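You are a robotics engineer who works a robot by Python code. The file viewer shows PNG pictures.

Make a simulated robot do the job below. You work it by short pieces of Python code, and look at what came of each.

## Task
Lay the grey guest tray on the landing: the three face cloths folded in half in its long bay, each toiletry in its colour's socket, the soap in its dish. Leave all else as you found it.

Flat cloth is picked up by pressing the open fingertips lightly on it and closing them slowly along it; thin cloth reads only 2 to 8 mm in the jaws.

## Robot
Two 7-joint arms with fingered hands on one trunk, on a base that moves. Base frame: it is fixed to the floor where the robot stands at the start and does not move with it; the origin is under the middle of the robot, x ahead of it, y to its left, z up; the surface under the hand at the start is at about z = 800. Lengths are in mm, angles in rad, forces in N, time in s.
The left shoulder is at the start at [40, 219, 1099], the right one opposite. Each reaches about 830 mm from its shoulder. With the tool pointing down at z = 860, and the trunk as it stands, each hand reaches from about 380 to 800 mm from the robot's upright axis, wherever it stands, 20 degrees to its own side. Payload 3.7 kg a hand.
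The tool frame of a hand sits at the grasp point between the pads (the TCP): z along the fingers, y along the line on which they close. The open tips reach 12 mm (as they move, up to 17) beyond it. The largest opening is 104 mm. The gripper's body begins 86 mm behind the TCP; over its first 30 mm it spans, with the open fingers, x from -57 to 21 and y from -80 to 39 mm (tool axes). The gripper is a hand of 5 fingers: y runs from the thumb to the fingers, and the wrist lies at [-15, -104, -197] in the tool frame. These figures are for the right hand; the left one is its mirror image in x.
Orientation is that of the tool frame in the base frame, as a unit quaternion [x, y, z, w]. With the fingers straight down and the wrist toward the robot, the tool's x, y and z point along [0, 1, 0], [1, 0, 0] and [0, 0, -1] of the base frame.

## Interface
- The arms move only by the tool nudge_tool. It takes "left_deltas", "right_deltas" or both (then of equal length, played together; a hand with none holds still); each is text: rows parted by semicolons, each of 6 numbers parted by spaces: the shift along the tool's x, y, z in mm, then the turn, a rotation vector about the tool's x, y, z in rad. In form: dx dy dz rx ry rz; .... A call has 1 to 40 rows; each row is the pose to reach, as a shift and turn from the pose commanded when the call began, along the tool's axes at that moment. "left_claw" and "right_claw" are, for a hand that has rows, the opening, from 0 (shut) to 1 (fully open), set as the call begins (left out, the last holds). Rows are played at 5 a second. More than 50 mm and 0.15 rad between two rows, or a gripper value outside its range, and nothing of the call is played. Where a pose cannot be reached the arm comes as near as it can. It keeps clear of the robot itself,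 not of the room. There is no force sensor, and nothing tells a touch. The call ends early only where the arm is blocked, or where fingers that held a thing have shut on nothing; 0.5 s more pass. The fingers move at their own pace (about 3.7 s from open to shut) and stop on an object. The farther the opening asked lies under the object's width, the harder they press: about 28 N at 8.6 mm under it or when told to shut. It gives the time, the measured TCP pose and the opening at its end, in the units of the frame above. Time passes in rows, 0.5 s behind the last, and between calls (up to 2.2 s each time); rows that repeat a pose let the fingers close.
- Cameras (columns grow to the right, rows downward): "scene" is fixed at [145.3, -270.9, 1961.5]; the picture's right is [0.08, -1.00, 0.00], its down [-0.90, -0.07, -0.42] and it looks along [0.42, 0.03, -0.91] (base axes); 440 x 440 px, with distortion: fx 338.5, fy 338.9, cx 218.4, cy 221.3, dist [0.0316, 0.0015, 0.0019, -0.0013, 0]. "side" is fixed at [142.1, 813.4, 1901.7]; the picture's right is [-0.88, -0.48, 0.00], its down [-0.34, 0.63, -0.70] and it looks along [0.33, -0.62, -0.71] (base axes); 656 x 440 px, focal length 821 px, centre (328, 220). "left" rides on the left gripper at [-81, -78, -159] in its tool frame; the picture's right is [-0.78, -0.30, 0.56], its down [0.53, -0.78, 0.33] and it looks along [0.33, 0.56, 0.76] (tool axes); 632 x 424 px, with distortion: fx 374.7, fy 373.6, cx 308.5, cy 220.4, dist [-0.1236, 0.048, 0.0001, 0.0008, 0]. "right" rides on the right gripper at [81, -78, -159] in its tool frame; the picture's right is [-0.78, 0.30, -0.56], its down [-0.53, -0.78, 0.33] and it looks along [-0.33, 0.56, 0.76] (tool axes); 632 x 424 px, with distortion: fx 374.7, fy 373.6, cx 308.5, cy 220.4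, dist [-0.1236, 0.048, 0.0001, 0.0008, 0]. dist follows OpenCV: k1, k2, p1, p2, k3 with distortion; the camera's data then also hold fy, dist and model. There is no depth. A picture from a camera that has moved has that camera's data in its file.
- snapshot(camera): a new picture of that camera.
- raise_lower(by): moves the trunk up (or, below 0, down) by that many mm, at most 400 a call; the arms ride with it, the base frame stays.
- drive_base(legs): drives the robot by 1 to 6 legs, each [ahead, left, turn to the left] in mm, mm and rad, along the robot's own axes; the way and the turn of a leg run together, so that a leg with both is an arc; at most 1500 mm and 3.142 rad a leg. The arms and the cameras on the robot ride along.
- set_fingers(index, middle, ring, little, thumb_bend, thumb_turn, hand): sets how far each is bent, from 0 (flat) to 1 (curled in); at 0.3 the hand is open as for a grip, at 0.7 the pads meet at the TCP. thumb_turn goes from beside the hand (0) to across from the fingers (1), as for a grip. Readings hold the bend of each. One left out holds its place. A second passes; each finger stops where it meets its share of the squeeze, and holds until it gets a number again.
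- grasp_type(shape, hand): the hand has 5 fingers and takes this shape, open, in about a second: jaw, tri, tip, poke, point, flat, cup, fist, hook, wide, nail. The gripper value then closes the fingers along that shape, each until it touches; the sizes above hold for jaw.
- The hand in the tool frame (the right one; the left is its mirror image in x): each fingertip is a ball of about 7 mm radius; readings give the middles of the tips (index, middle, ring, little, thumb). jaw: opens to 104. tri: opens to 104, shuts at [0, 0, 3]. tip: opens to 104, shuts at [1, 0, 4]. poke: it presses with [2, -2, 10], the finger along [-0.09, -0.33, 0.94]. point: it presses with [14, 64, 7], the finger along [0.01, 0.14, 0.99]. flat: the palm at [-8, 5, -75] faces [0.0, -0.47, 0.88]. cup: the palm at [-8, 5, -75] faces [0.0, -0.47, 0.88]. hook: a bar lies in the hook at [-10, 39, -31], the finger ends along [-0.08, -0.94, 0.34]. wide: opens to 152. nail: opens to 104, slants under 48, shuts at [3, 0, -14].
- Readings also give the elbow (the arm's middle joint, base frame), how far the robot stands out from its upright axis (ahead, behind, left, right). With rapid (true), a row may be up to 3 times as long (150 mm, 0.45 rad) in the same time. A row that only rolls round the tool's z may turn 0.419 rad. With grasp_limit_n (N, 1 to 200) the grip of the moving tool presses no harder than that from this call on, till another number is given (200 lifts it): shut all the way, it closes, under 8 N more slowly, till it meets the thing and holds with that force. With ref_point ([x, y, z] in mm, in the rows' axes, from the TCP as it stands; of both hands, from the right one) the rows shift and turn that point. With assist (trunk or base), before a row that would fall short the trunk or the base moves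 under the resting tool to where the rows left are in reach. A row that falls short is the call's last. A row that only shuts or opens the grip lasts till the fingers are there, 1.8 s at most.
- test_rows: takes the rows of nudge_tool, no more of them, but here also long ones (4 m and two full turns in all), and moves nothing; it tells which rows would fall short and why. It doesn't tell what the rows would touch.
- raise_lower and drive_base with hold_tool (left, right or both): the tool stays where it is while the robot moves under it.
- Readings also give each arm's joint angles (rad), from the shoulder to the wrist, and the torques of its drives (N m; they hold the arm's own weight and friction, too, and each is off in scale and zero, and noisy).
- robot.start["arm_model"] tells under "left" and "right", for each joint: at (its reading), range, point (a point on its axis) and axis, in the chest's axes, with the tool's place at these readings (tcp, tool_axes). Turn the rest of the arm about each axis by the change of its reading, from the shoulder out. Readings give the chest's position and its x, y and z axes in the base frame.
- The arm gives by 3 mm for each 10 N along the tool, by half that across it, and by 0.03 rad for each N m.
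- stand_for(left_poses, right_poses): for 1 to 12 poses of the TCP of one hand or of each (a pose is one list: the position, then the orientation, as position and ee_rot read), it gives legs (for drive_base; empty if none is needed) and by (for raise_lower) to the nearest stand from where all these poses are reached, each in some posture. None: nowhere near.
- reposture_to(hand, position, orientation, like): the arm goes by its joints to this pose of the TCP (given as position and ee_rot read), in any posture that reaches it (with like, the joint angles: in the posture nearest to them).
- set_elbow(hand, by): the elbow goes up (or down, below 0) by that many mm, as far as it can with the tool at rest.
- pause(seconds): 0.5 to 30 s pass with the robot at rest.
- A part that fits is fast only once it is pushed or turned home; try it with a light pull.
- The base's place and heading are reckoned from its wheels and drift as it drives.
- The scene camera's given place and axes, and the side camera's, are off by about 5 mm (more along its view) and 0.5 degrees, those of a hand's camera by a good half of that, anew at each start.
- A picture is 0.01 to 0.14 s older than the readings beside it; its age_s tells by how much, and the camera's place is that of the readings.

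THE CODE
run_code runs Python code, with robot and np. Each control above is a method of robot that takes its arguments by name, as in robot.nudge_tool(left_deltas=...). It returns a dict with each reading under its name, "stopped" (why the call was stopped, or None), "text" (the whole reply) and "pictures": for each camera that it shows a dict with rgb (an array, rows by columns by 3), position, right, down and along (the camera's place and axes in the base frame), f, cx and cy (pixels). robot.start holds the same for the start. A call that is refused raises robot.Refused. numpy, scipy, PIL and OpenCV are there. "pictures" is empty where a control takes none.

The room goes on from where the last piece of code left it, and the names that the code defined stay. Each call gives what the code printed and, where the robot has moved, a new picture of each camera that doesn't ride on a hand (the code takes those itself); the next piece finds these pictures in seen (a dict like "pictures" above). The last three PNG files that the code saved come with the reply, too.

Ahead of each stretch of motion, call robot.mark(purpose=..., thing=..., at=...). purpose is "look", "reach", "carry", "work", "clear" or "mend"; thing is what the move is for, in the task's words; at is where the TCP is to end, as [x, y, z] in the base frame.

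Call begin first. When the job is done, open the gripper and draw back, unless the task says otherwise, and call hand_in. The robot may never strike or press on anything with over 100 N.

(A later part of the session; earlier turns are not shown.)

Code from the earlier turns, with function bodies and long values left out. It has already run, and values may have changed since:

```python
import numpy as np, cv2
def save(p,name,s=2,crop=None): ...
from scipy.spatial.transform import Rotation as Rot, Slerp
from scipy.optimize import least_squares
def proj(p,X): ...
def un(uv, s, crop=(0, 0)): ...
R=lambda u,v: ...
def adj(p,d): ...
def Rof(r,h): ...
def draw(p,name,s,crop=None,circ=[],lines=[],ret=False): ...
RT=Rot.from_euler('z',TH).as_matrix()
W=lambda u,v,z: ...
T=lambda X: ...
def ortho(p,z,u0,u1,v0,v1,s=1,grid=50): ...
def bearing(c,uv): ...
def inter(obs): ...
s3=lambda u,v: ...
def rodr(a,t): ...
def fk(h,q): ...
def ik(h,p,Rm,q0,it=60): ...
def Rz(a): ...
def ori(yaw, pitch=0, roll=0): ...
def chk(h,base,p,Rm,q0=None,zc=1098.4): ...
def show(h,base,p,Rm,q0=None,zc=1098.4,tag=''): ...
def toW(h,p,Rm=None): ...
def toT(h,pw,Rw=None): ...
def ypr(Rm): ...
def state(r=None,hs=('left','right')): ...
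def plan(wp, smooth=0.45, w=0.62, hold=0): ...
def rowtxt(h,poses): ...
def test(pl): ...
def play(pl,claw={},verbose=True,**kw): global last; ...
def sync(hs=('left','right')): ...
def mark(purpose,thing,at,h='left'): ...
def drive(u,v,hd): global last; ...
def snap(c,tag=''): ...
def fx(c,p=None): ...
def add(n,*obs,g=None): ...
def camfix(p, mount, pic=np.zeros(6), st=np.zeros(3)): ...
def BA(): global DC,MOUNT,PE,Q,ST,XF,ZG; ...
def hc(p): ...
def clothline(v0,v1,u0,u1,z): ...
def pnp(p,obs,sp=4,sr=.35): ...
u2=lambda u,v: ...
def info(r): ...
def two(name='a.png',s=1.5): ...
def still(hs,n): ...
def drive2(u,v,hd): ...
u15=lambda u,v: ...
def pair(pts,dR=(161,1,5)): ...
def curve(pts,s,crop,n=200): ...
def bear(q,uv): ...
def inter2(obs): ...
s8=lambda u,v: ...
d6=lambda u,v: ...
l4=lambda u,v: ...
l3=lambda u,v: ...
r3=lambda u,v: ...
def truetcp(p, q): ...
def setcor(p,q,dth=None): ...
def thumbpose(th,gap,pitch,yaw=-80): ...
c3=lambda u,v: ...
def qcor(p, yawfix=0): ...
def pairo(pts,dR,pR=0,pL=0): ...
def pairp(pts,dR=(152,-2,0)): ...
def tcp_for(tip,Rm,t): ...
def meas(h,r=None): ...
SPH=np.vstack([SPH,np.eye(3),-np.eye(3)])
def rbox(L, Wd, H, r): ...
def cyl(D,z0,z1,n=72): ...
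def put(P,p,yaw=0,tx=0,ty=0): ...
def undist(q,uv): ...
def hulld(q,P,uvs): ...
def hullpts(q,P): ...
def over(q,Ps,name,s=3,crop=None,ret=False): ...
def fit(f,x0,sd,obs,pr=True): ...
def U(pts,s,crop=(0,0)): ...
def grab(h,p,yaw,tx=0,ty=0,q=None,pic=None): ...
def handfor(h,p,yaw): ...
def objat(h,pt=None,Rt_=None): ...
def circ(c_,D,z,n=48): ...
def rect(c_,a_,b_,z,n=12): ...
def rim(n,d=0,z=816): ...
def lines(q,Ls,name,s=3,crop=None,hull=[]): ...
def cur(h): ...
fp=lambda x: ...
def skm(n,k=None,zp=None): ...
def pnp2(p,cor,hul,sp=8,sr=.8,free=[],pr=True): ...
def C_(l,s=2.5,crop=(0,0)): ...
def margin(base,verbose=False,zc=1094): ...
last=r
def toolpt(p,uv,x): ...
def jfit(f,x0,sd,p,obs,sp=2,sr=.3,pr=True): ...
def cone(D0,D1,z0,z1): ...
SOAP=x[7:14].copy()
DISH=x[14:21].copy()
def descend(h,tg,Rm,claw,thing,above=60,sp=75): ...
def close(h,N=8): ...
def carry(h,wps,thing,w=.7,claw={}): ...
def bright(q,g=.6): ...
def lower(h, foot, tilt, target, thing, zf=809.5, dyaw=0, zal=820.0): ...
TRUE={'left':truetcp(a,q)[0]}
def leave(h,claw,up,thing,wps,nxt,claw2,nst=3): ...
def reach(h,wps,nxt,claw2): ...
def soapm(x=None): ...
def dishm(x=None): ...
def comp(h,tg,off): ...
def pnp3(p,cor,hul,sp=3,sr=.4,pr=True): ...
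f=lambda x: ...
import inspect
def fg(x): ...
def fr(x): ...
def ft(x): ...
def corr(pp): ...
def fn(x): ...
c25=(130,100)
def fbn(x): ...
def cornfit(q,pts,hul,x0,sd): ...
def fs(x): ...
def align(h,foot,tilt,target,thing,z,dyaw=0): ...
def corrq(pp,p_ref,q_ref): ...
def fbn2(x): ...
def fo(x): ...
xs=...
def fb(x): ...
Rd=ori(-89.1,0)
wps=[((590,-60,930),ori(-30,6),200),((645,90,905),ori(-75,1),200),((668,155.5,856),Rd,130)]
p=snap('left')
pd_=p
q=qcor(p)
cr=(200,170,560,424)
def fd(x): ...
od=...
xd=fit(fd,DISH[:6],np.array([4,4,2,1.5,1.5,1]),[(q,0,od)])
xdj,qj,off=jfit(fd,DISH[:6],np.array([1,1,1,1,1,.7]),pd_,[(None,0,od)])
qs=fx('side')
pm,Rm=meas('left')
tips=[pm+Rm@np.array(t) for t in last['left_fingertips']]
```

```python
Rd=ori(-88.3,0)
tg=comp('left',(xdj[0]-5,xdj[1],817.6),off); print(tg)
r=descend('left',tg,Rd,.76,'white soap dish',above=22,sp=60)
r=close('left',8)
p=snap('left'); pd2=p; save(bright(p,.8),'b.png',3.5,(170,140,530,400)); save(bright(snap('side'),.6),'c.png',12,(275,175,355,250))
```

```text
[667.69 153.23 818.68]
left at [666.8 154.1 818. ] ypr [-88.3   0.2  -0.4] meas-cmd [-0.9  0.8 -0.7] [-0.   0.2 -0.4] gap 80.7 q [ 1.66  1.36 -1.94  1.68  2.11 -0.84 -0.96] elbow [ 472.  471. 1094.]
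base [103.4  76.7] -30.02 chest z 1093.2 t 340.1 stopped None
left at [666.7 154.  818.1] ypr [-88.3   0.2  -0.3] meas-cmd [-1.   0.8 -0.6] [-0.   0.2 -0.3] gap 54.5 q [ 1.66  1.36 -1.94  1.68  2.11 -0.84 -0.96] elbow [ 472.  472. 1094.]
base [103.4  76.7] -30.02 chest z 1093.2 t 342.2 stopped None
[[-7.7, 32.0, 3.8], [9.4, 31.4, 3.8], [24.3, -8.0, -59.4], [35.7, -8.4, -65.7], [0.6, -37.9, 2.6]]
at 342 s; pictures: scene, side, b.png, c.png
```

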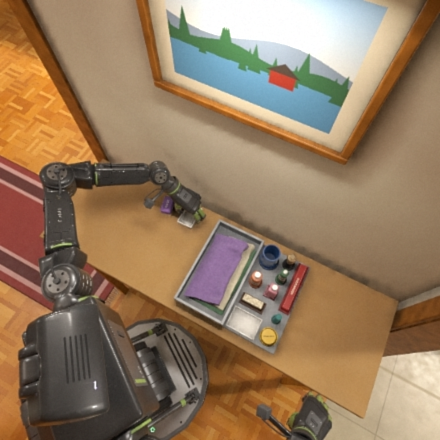

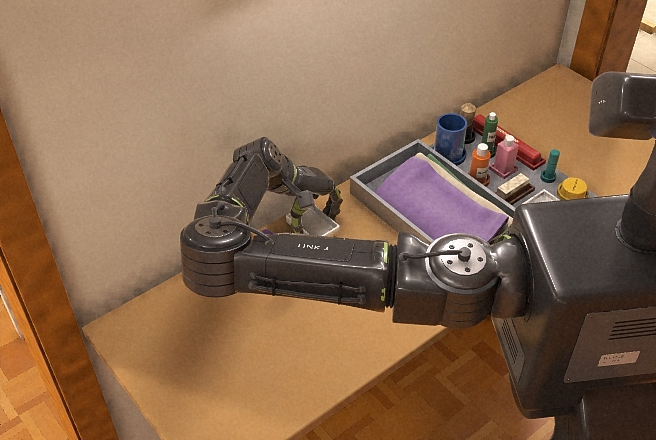

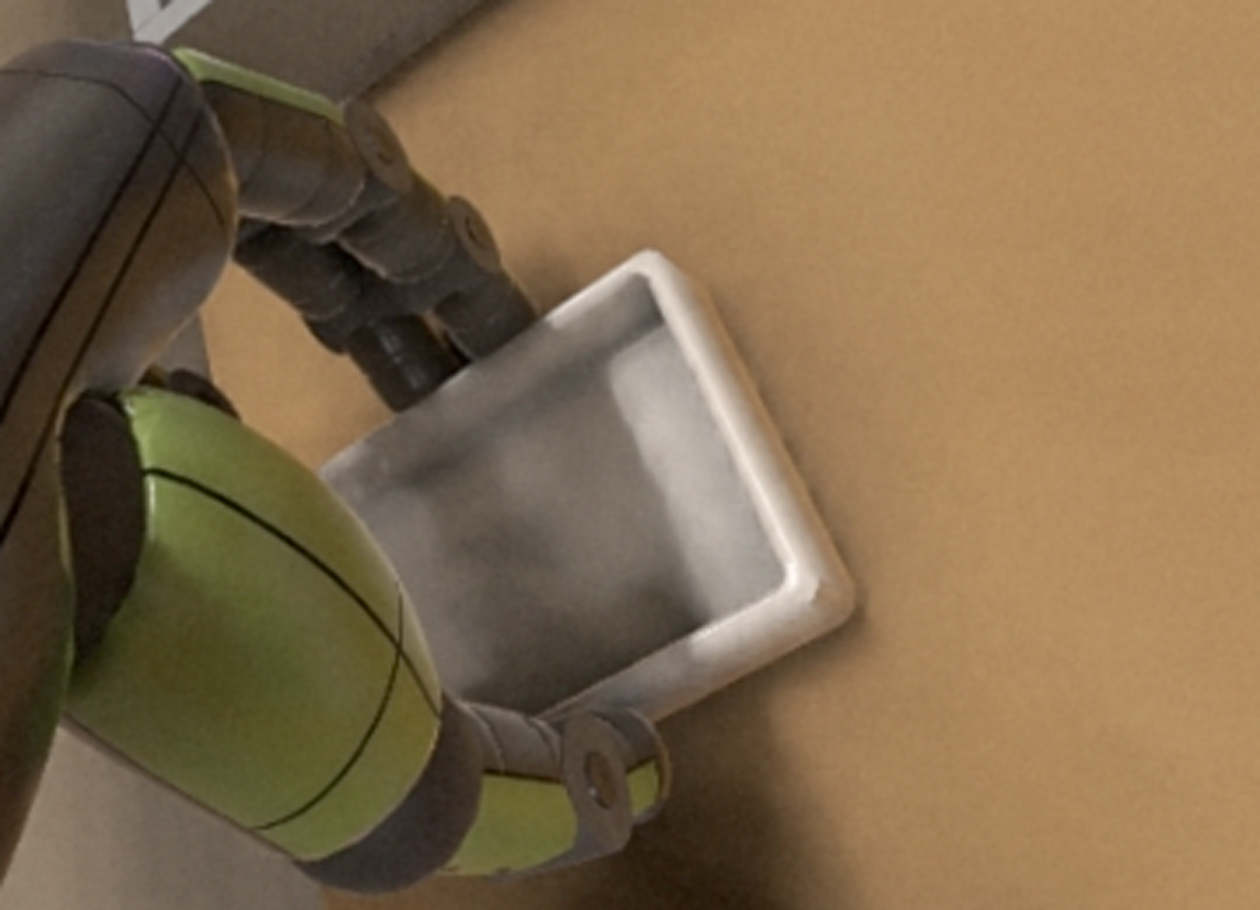

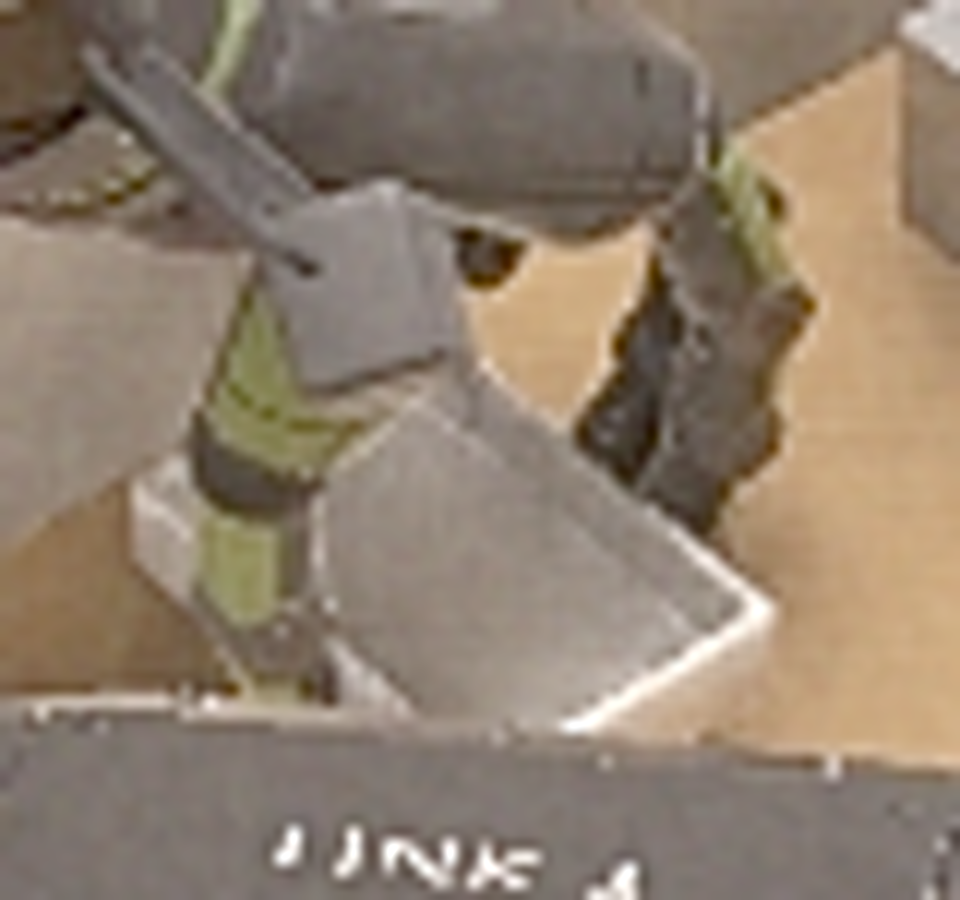

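```python
Rw=ori(0.8,0)
wps=[((666,153,870),Rd,100),((635,115,905),ori(-75,0),150),((575,45,908),ori(-45,0),200),((445,-140,908),ori(-4,0),200),((426,-198,890),Rw,130),((426,-198.5,842),Rw,70)]
r=carry('left',wps,'white soap dish'); print(last['left_fingertips'])
p=snap('left'); pd3=p; save(bright(p,.6),'l.png',2.5,(130,100,632,424)); save(bright(p,.7),'b.png',5,(240,180,470,390))
```

```text
left at [ 423.8 -196.7  843.5] ypr [ 0.8 -0.1  0.1] meas-cmd [-2.2  1.8  1.5] [-0.  -0.1  0.1] gap 55.9 q [ 1.52 -0.05 -1.71  1.71  1.02 -1.88  2.28] elbow [ 502.   60. 1078.]
base [103.4  76.7] -30.02 chest z 1095.8 t 347.9 stopped None
[[-8.2, 32.2, 3.7], [9.4, 31.4, 3.8], [25.3, -4.1, -66.6], [36.4, -6.0, -70.4], [0.6, -37.9, 2.6]]
at 348 s; pictures: scene, side, l.png, b.png
```

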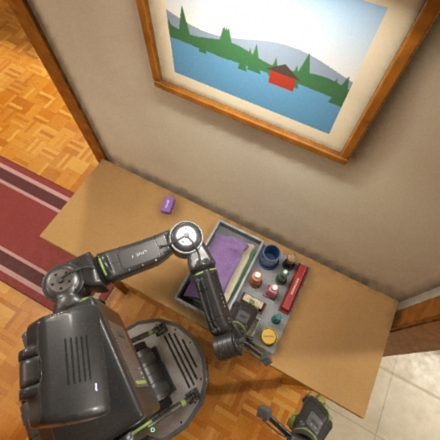

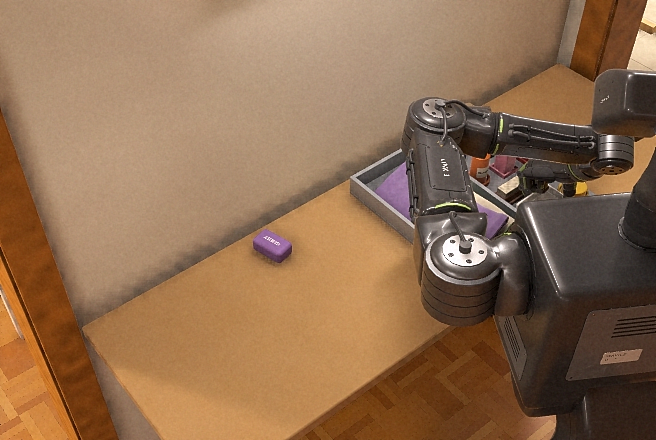

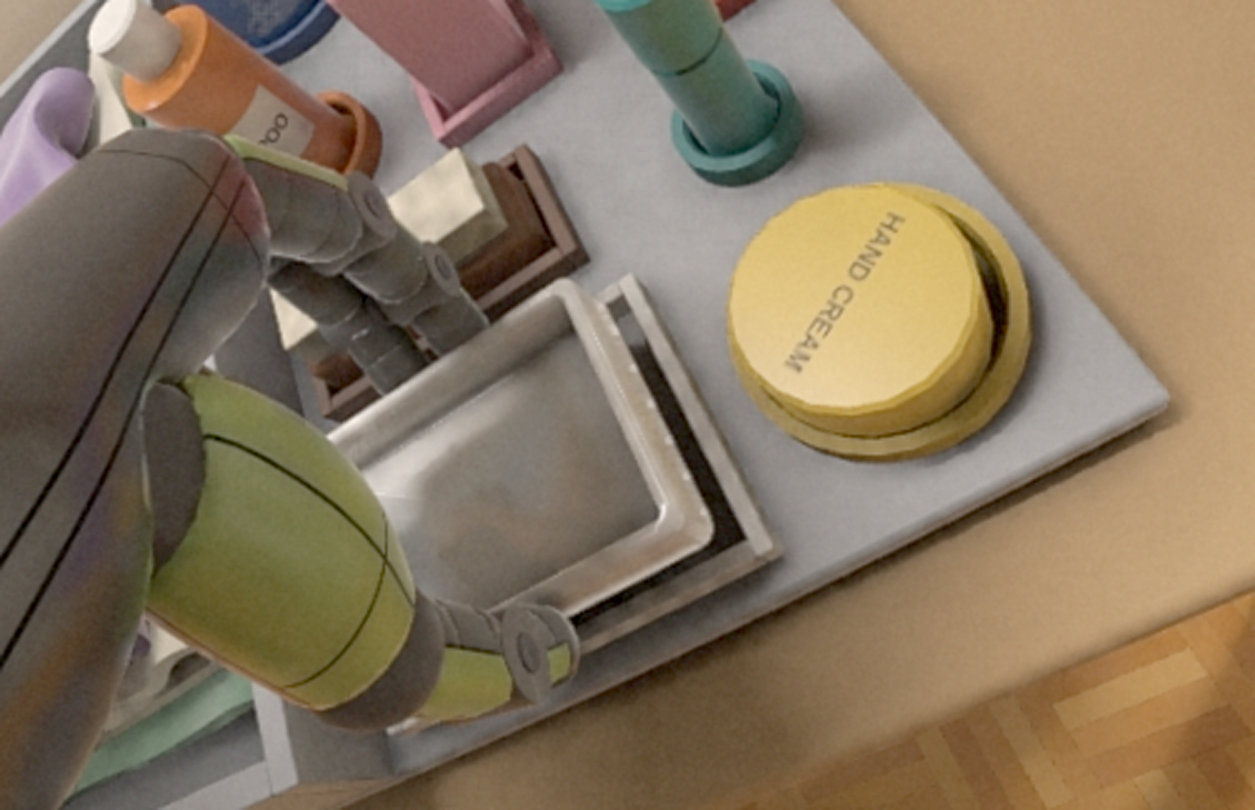

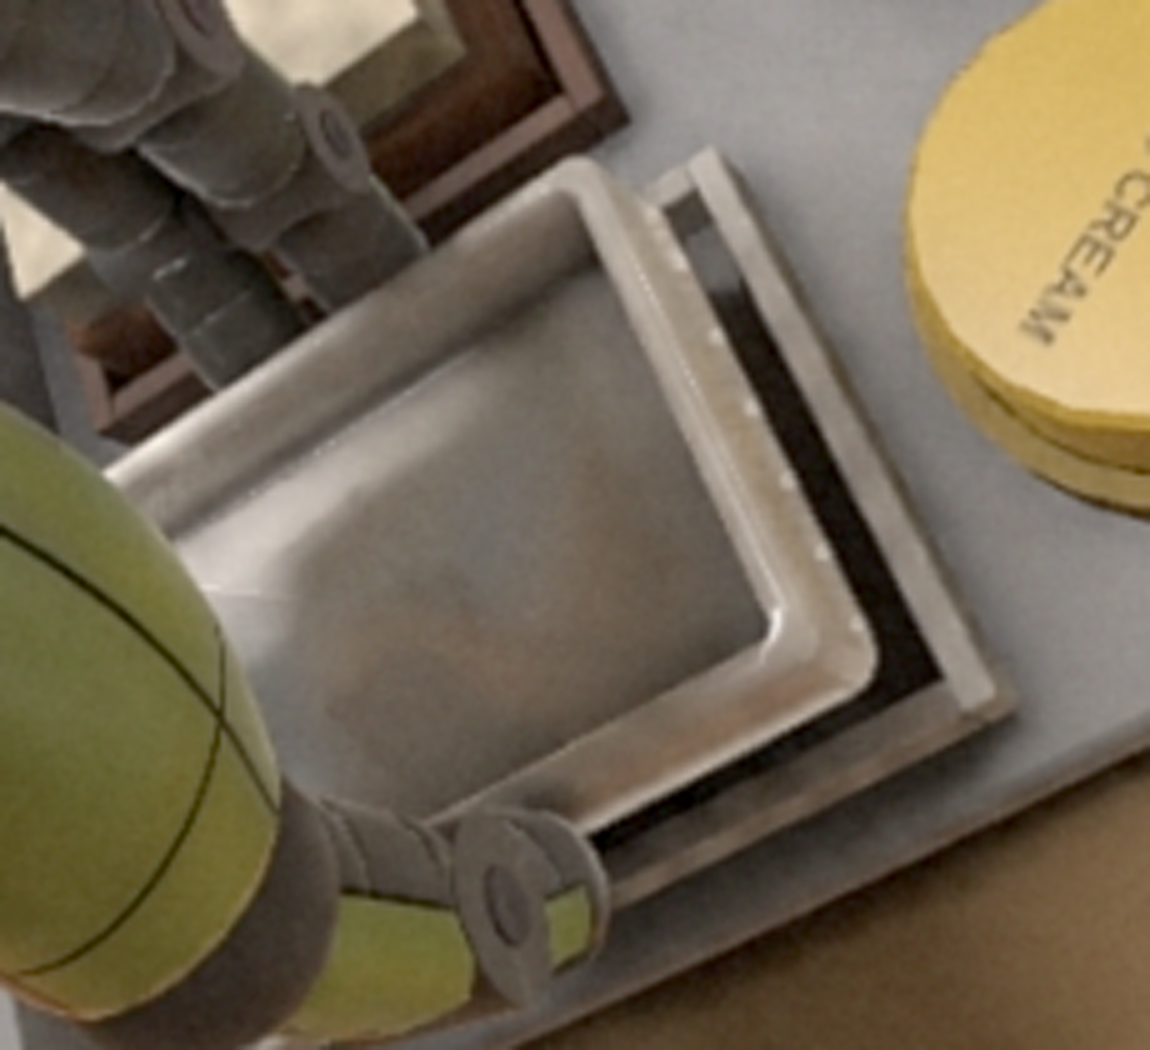

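```python
c5=(240,180)
cor=C_([('sbNR',(612,98)),('sbNL',(102,425))],5,c5)+C_([('sbFR',(524,143)),('spNL',(441,140)),('spNR',(553,55))],2.5,c25)
q2=pnp3(pd3,cor,{'teal':U([(671,128),(685,163),(733,186),(785,165),(803,122),(790,85)],2.5,c25),'yellow':U([(735,365),(790,435),(880,462),(975,432),(1030,330),(1010,245),(950,198)],2.5,c25)})
def fsw(x): 
    P=put(rect((0,0),x[3],x[4],0,1),(x[0],x[1],816),x[2]); Q=put(rect((0,0),x[3]-8,x[4]-8,0,1),(x[0],x[1],816),x[2]); return [Q,P]
def rw(x):
    def cr_(sx,sy,d=0): return put(np.array([[sx*(x[3]/2-d),sy*(x[4]/2-d),0]]),(x[0],x[1],816),x[2])[0]@RT.T
    return np.r_[(x-[423.3,-192.5,0,70,100])/np.array([3,3,1,3,3]),*[(proj(q2,cr_(*s_))-uv)/.7 for s_,uv in [((1,-1),un((712,147),5,c5)),((-1,-1),un((998,697),5,c5)),((1,-1,4),un((697,192),5,c5)),((-1,-1,4),un((945,682),5,c5)),((-1,1),un((386,733),2.5,c25))]],hulld(q2,fsw(x)[0],U([(780,760),(600,855),(820,440)],5,c5))/.7]
s_=least_squares(rw,np.array([423.3,-192.5,0,70,100.])); xs=s_.x; print('socket',xs.round(1),(s_.fun[5:]*.7).round(1))
def fdd(x): return [put(rbox(87,60,18.2,2.2),x[:3],x[3],x[4],x[5])]
q1=dict(qcor(pd2)); q1['position']=q1['position']+off
x1=fit(fdd,[*xdj[:2],799,1.4,0,0],np.array([4,4,.1,3,.1,.1]),[(q1,0,U([(325,466),(450,380),(560,305),(645,250),(668,260),(700,290),(780,440),(853,585),(850,615),(760,668),(665,718)],3.5,(170,140)))])
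pa,Ra=truetcp(pd2,q1); pb,Rb=truetcp(pd3,q2); pred=pb+Rb@Ra.T@(x1[:3]-pa); Rp=Rb@Ra.T@Rz(np.radians(x1[3])); print('predicted foot',pred.round(1),np.degrees(np.arctan2(Rp[1,0],Rp[0,0])).round(1),Rp[:,2].round(3),(x1[:3]-pa).round(1))
obd=[(q2,0,U([(105,470),(300,338),(450,235),(572,157),(600,165),(655,210),(760,415),(875,645),(868,685),(730,758),(590,835)],5,c5))]
xb=fit(fdd,[*pred[:2],825.3,90,0,0],np.array([4,4,.5,3,1,1]),obd)
lines(bright(q2,.7),fsw(xs),'a.png',4,(220,180,480,424),fdd(xb))
```

```text
true [ 420.8 -196.1  845.7] true-meas [-2.9  0.6  2.2] [-0.4 -0.1  0. ] res [-0.5 -0.3  0.5  0.6  0.9 -1.4 -0.9 -0.2 -0.4  1.   1.   1.2 -0.2  0.3 -0.5 -0.2 -1.  -0.7 -0.9  0.4  0.   0.7 -0.9]
socket [ 421.6 -190.     0.    72.   102.2] [ 0.2  0.  -0.6  0.3  0.2 -0.2 -0.5 -0.3  0.4  0.5 -0.5  0.6 -0.6]
fit [671.6 156.8 799.    2.8  -0.   -0. ] sd [0.2 0.2 0.1 0.3 0.1 0.1] res [ 0.3  0.5  0.5 -0.   0.1 -0.4  0.3  0.  -0.2  0.9  0.7]
predicted foot [ 420.3 -190.9  827.2] 91.5 [ 0.01 -0.01  1.  ] [  5.    0.5 -18.5]
fit [ 419.4 -191.6  826.3   90.5   -0.4   -1.6] sd [0.7 0.3 1.1 0.5 0.8 1.7] res [ 0.2  0.4  0.8  0.2  0.  -0.1  0.1  0.   0.1  0.2  1.1]
at 348 s; pictures: a.png
```

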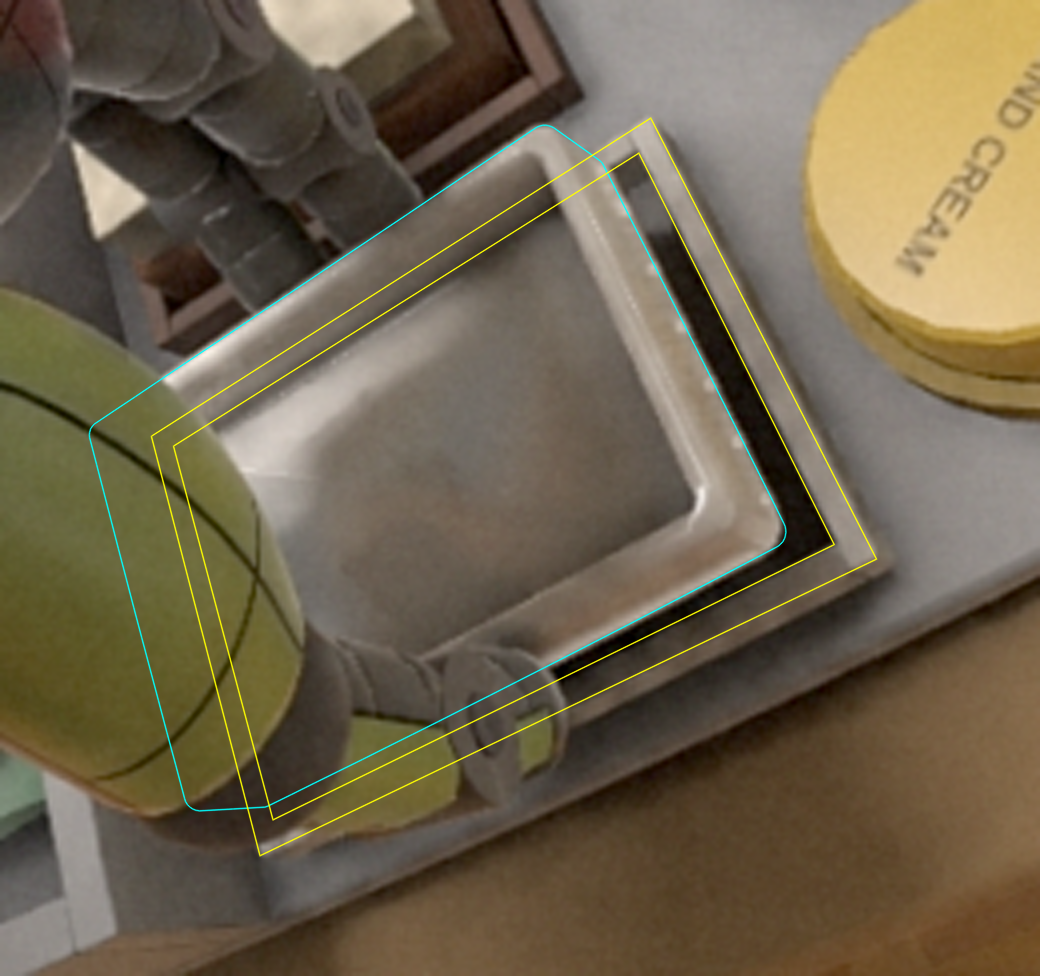

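```python
p0,R0=cur('left'); A=Rot.from_rotvec(np.radians([0,.5,-.6])).as_matrix()
arm=TRUE['left']-xb[:3]; b_=p0-arm+A@arm+[2.0,.3,0]
dz=830.3-meas('left')[0][2]
mark('carry','white soap dish',b_+[0,0,dz],'left')
r=play(plan({'left':[(b_+[0,0,-4.5],A@R0,25),(b_+[0,0,dz],A@R0,22)]},smooth=.15)); print(r['left_fingertips'])
p=snap('left'); pd4=p; q4=corrq(p,pd3,q2); lines(bright(q4,.7),fsw(xs),'a.png',4,(220,180,480,424),fdd([xs[0],xs[1]-1,812.5,90,0,0])); save(bright(p,.6),'b.png',5,(240,180,470,390))
```

```text
left at [ 426.2 -197.1  831.8] ypr [ 0.3 -0.5 -0.1] meas-cmd [-1.9  1.1  3.1] [ 0.1  0.  -0.1] gap 56.2 q [ 1.5  -0.04 -1.73  1.7   1.   -1.85  2.27] elbow [ 503.   62. 1071.]
base [103.4  76.7] -30.02 chest z 1095.8 t 348.9 stopped None
[[-8.2, 32.2, 3.7], [9.4, 31.4, 3.8], [25.3, -4.1, -66.6], [36.4, -6.0, -70.4], [0.6, -37.9, 2.6]]
at 349 s; pictures: scene, side, a.png, b.png
```

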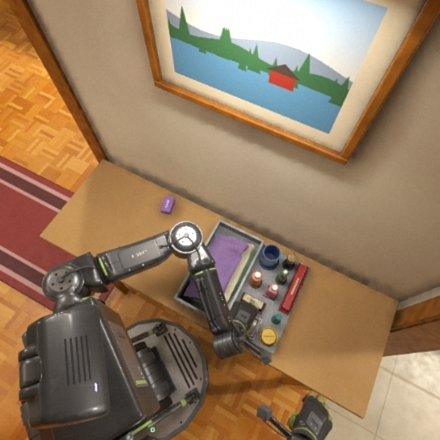

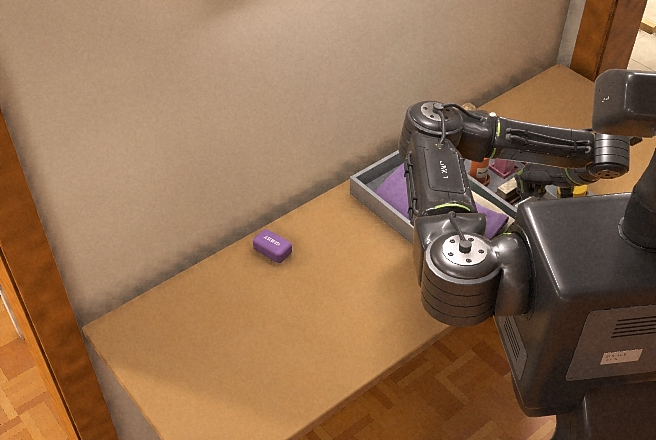

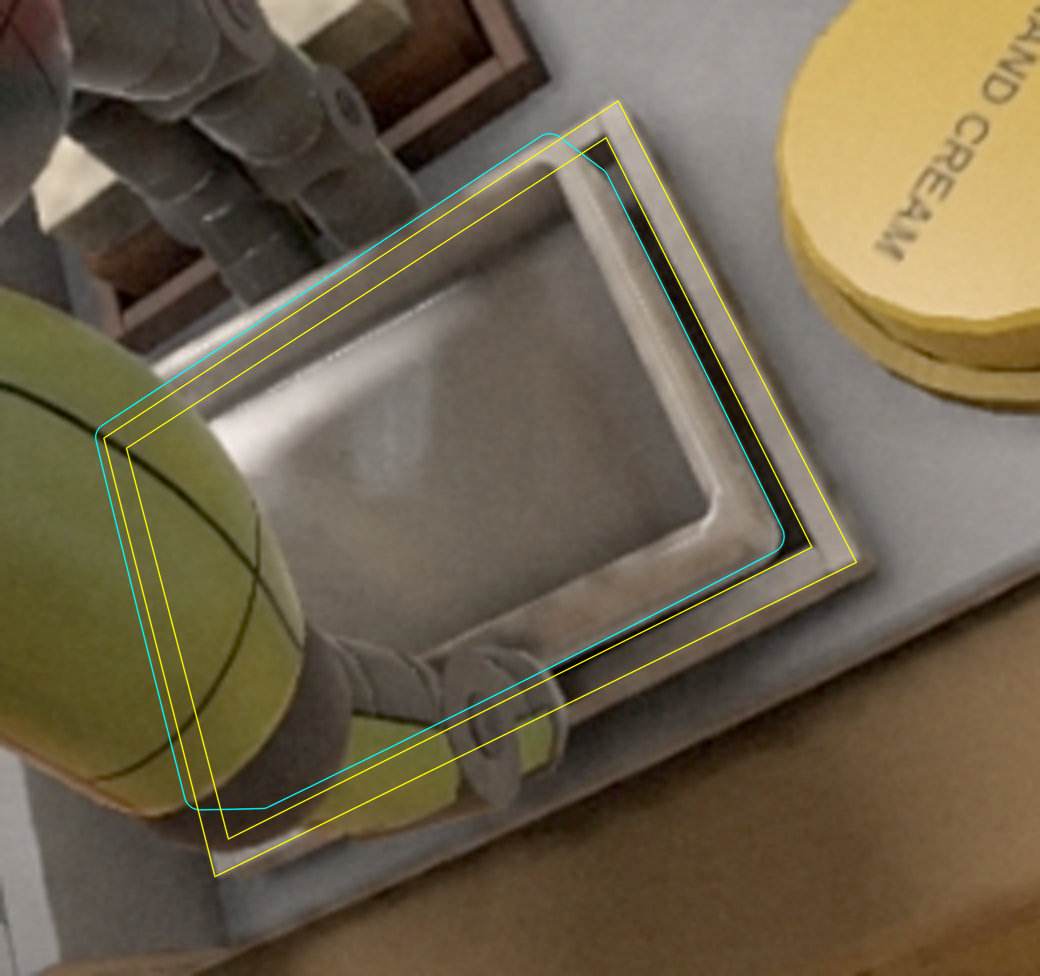

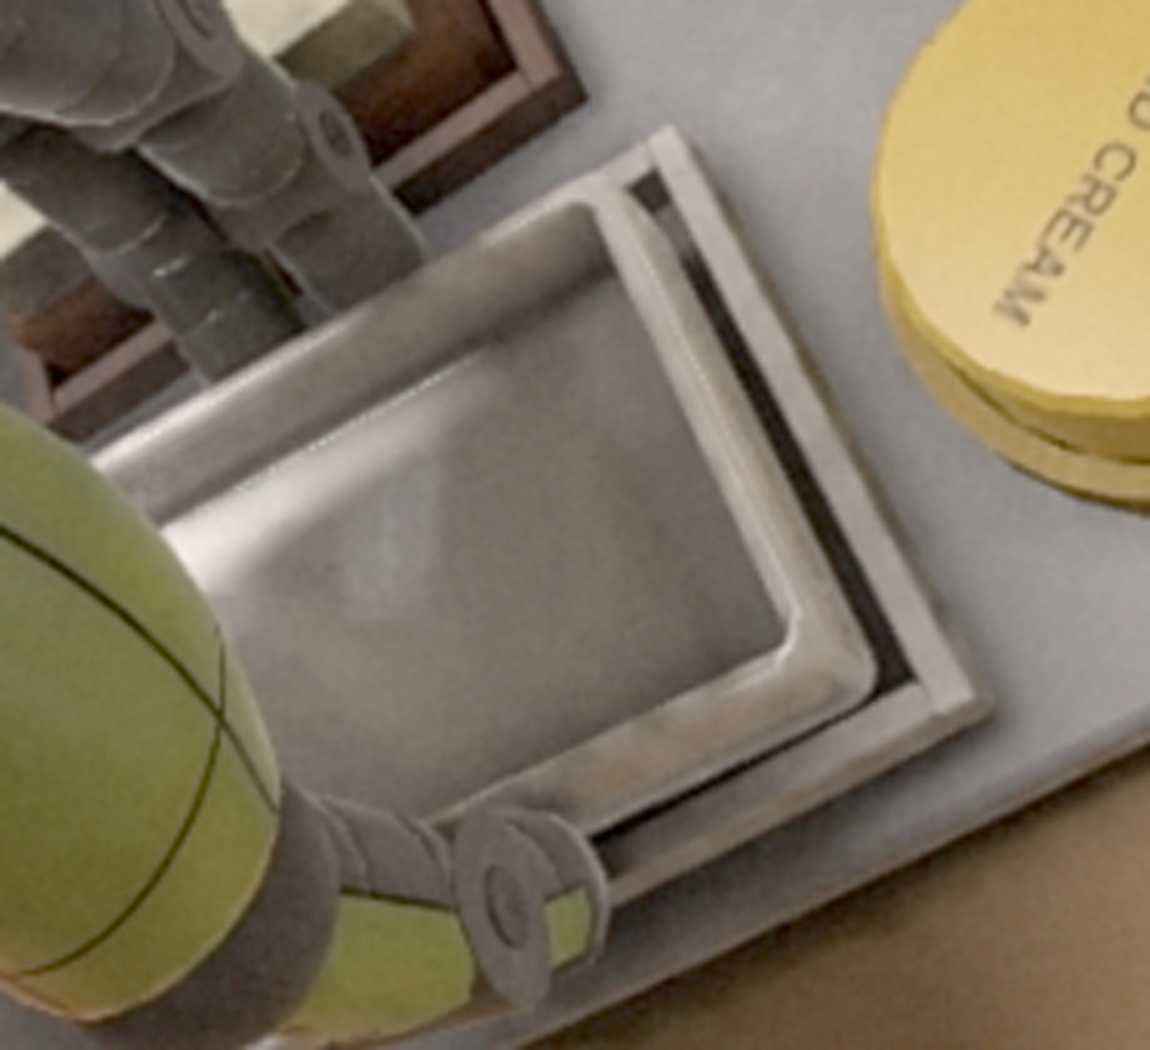

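```python
def rw4(x):
    def cr_(sx,sy,d=0): return put(np.array([[sx*(x[3]/2-d),sy*(x[4]/2-d),0]]),(x[0],x[1],816),x[2])[0]@RT.T
    return np.r_[(x-xs)/np.array([3,3,1,.3,.3]),*[(proj(q4,cr_(*s_))-uv)/.7 for s_,uv in [((1,-1),un((672,124),5,c5)),((-1,-1),un((975,700),5,c5)),((1,-1,4),un((657,171),5,c5)),((-1,-1,4),un((917,683),5,c5))]],hulld(q4,fsw(x)[0],U([(760,757),(600,843),(790,430)],5,c5))/.7]
s_=least_squares(rw4,xs); xs4=s_.x; print('socket',xs4.round(1),(s_.fun[5:]*.7).round(1))
# dish: outer hull + inner rim corners
def dfit(q,hull,inner,x0,sd):
    x0=np.array(x0,float)
    def res(x):
        M=put(rbox(88,x[6],18.2,2.2),x[:3],x[3],x[4],x[5]); P=put(np.array([[-44+x[7],-x[6]/2+x[7],17],[-44+x[7],x[6]/2-x[7],17.5]]),x[:3],x[3],x[4],x[5])
        return np.r_[(x-x0)/sd,hulld(q,M,hull)/.5,((proj(q,P@RT.T)-np.array(inner))/.8).ravel()]
    s_=least_squares(res,x0); print(s_.x.round(1),(s_.fun[8:]*.5).round(1)); return s_.x
z1=dfit(q1,U([(325,466),(450,380),(560,305),(645,250),(668,260),(700,290),(780,440),(853,585),(850,615),(760,668),(665,718)],3.5,(170,140)),U([(645,276),(788,585)],3.5,(170,140)),[*x1[:3],2.8,0,0,60,4],np.array([4,4,.1,3,.1,.1,1,1]))
z3=dfit(q2,obd[0][2],U([(575,193),(768,640)],5,c5),[*xb[:2],826,90.5,0,0,*z1[6:]],np.array([4,4,.5,3,2,2,.01,.01]))
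h4=U([(90,460),(300,340),(450,255),(580,177),(615,178),(665,230),(765,440),(875,660),(866,697),(730,768),(595,836)],5,c5)
z4=dfit(q4,h4,U([(590,205),(783,652)],5,c5),[*xs4[:2],814.3,90,0,0,*z1[6:]],np.array([4,4,.5,3,4,2,.01,.01]))
for z,x_ in ((z3,xs),(z4,xs4)):
    e=put(np.array([[-44,0,0],[44,0,0],[-40,30,0],[40,30,0]]),z[:3],z[3],z[4],z[5]); print('ends',e.round(1).tolist(),'inner -v',(x_[1]-x_[4]/2+4).round(1),'inner +v',(x_[1]+x_[4]/2-4).round(1),'inner -u',(x_[0]-x_[3]/2+4).round(1))
save(bright(snap('scene'),.7),'c.png',10,(215,290,290,360))
```

```text
socket [ 421.7 -190.2    0.2   72.   102.2] [ 0.2 -0.  -0.6 -0.2  0.1 -0.2 -0.2 -0.5 -0.9 -0.1 -0. ]
[672.2 156.9 799.    2.7  -0.   -0.   60.4   3.8] [ 0.1  0.3  0.3 -0.2  0.  -0.4  0.3  0.1 -0.8  0.3  0.2 -0.7 -0.3  0.1 -0.6]
[ 419.2 -191.1  826.4   90.4   -1.    -0.5   60.4    3.8] [ 0.3  0.3  0.5 -0.2 -0.1 -0.3  0.2  0.6 -0.2 -0.1  0.8 -0.8 -0.2  1.  -0.1]
[ 421.6 -189.9  814.5   89.3    4.3   -0.3   60.4    3.8] [ 0.8  0.2 -0.4 -0.1 -0.1  0.1 -0.2  0.8 -0.9  0.2  1.  -0.3 -0.1  0.9 -0.3]
ends [[419.5, -235.1, 827.1], [418.9, -147.1, 825.6], [389.5, -231.4, 826.8], [388.9, -151.4, 825.4]] inner -v -237.1 inner +v -142.9 inner -u 389.6
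ends [[421.1, -233.8, 811.2], [422.1, -146.0, 817.8], [391.1, -229.4, 811.4], [392.1, -149.6, 817.3]] inner -v -237.4 inner +v -143.1 inner -u 389.7
at 349 s; pictures: c.png
```

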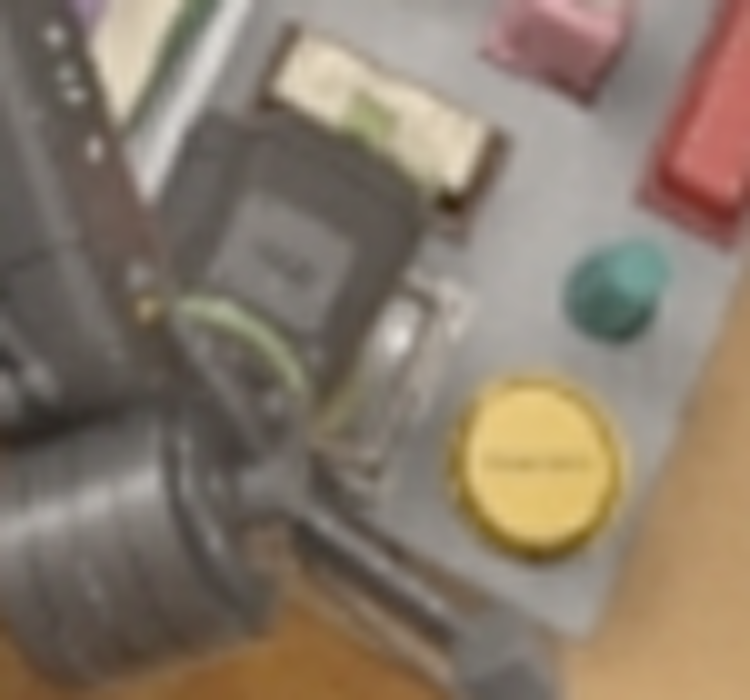

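```python
p0,R0=cur('left'); A1=Rot.from_rotvec(np.radians([0,0,.8])).as_matrix(); A2=Rot.from_rotvec(np.radians([-3,0,.8])).as_matrix()
b_=p0+[-1.0,-2.3,0]
mark('mend','white soap dish',b_,'left')
r=play(plan({'left':[(b_+[0,0,1],A1@R0,8),(b_+[0,0,0],A2@R0,8)]},smooth=.15,w=.15)); print(r['left_fingertips'])
p=snap('left'); pd5=p; q5=corrq(p,pd4,q4); save(bright(p,.6),'b.png',5,(240,180,470,390))
```

```text
left at [ 424.8 -199.   831.7] ypr [ 0.7 -0.7 -2.9] meas-cmd [-2.3  1.5  3. ] [-0.3 -0.2  0.1] gap 56.2 q [ 1.49 -0.02 -1.73  1.73  0.97 -1.83  2.31] elbow [ 505.   67. 1068.]
base [103.4  76.7] -30.02 chest z 1095.9 t 350.1 stopped None
[[-8.2, 32.2, 3.7], [9.4, 31.4, 3.8], [25.3, -4.1, -66.6], [36.4, -6.0, -70.4], [0.6, -37.9, 2.6]]
at 350 s; pictures: scene, side, b.png
```

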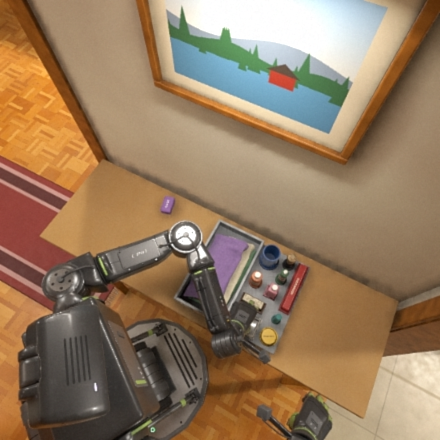

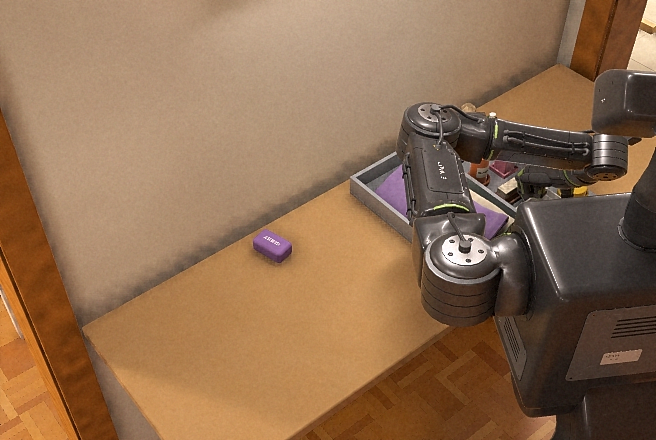

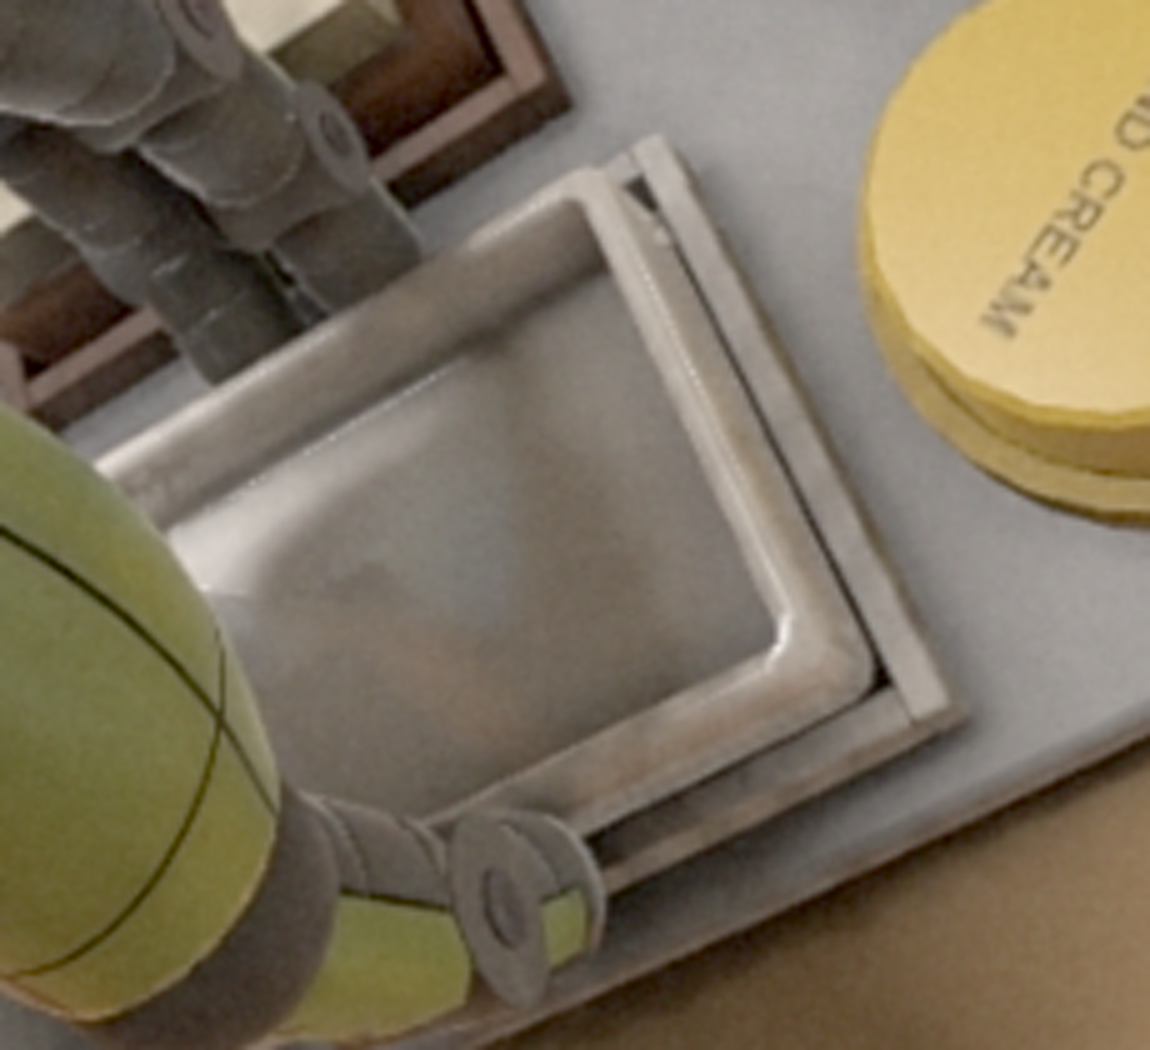

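```python
def rw5(x):
    def cr_(sx,sy,d=0): return put(np.array([[sx*(x[3]/2-d),sy*(x[4]/2-d),0]]),(x[0],x[1],816),x[2])[0]@RT.T
    return np.r_[(x-xs)/np.array([3,3,1,.3,.3]),*[(proj(q5,cr_(*s_))-uv)/.7 for s_,uv in [((1,-1),un((658,132),5,c5)),((-1,-1),un((948,707),5,c5)),((1,-1,4),un((643,177),5,c5)),((-1,-1,4),un((890,687),5,c5))]],hulld(q5,fsw(x)[0],U([(750,756),(600,835),(768,430)],5,c5))/.7]
s_=least_squares(rw5,xs); xs5=s_.x; print('socket',xs5.round(1),(s_.fun[5:]*.7).round(1))
h5=U([(95,463),(300,340),(450,248),(575,170),(605,173),(660,222),(765,440),(873,660),(864,692),(730,766),(592,832)],5,c5)
z5=dfit(q5,h5,U([(582,200),(775,652)],5,c5),[*xs4[:2],813.5,90,0,0,*z1[6:]],np.array([4,4,.5,3,4,2,.01,.01]))
e=put(np.array([[-44,0,0],[44,0,0],[-40,30,0],[40,30,0]]),z5[:3],z5[3],z5[4],z5[5]); x_=xs5; print('ends',e.round(1).tolist(),'inner -v',(x_[1]-x_[4]/2+4).round(1),'inner +v',(x_[1]+x_[4]/2-4).round(1),'inner -u',(x_[0]-x_[3]/2+4).round(1))
```

```text
socket [ 421.5 -190.2    0.2   72.1  102.2] [ 0.1  0.2 -0.2 -0.1 -0.1  0.2  0.5  0.  -0.4  0.7  0.2]
[ 420.4 -192.8  813.6   89.7   -0.8   -0.3   60.4    3.8] [ 0.6 -0.  -0.1 -0.  -0.3  0.   0.   0.7 -1.   0.6  0.5 -0.4  0.1  0.8 -0.4]
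ends [[420.2, -236.8, 814.2], [420.7, -148.8, 813.0], [390.2, -232.6, 814.0], [390.7, -152.6, 812.9]] inner -v -237.4 inner +v -143.1 inner -u 389.5
at 350 s; pictures: none, as the robot has not moved
```

```python
p0,R0=cur('left')
rows=[toW('left',p0+[0,0,1.5],R0),toW('left',p0+[-1,0,2],R0),toW('left',p0+[-2,0,3],R0)]
rows+=plan({'left':[(p0+[-3,0,12],None,90),(p0+[-3,0,70],ori(0,0),110)]},smooth=.2)['left']
mark('clear','white soap dish',p0+[-3,0,70],'left'); r=play({'left':rows},{'left':.64})
p=snap('left'); pd6=p; q6=corrq(p,pd5,q5)
lines(bright(q6,.65),fsw(xs5),'a.png',5,(290,220,520,424),[put(rbox(89,60.4,18.2,2.2),(xs5[0],xs5[1],808),90)]); save(bright(p,.65),'b.png',5,(290,220,520,424))
```

```text
left at [ 422.  -198.7  900.7] ypr [-0.2 -0.5  0.1] meas-cmd [-2.2  1.8  2. ] [-0.2 -0.5  0.1] gap 68.0 q [ 1.65 -0.04 -1.63  1.72  1.15 -1.92  2.24] elbow [ 502.   62. 1115.]
base [103.4  76.7] -30.02 chest z 1092.0 t 352.0 stopped None
at 352 s; pictures: scene, side, a.png, b.png
```

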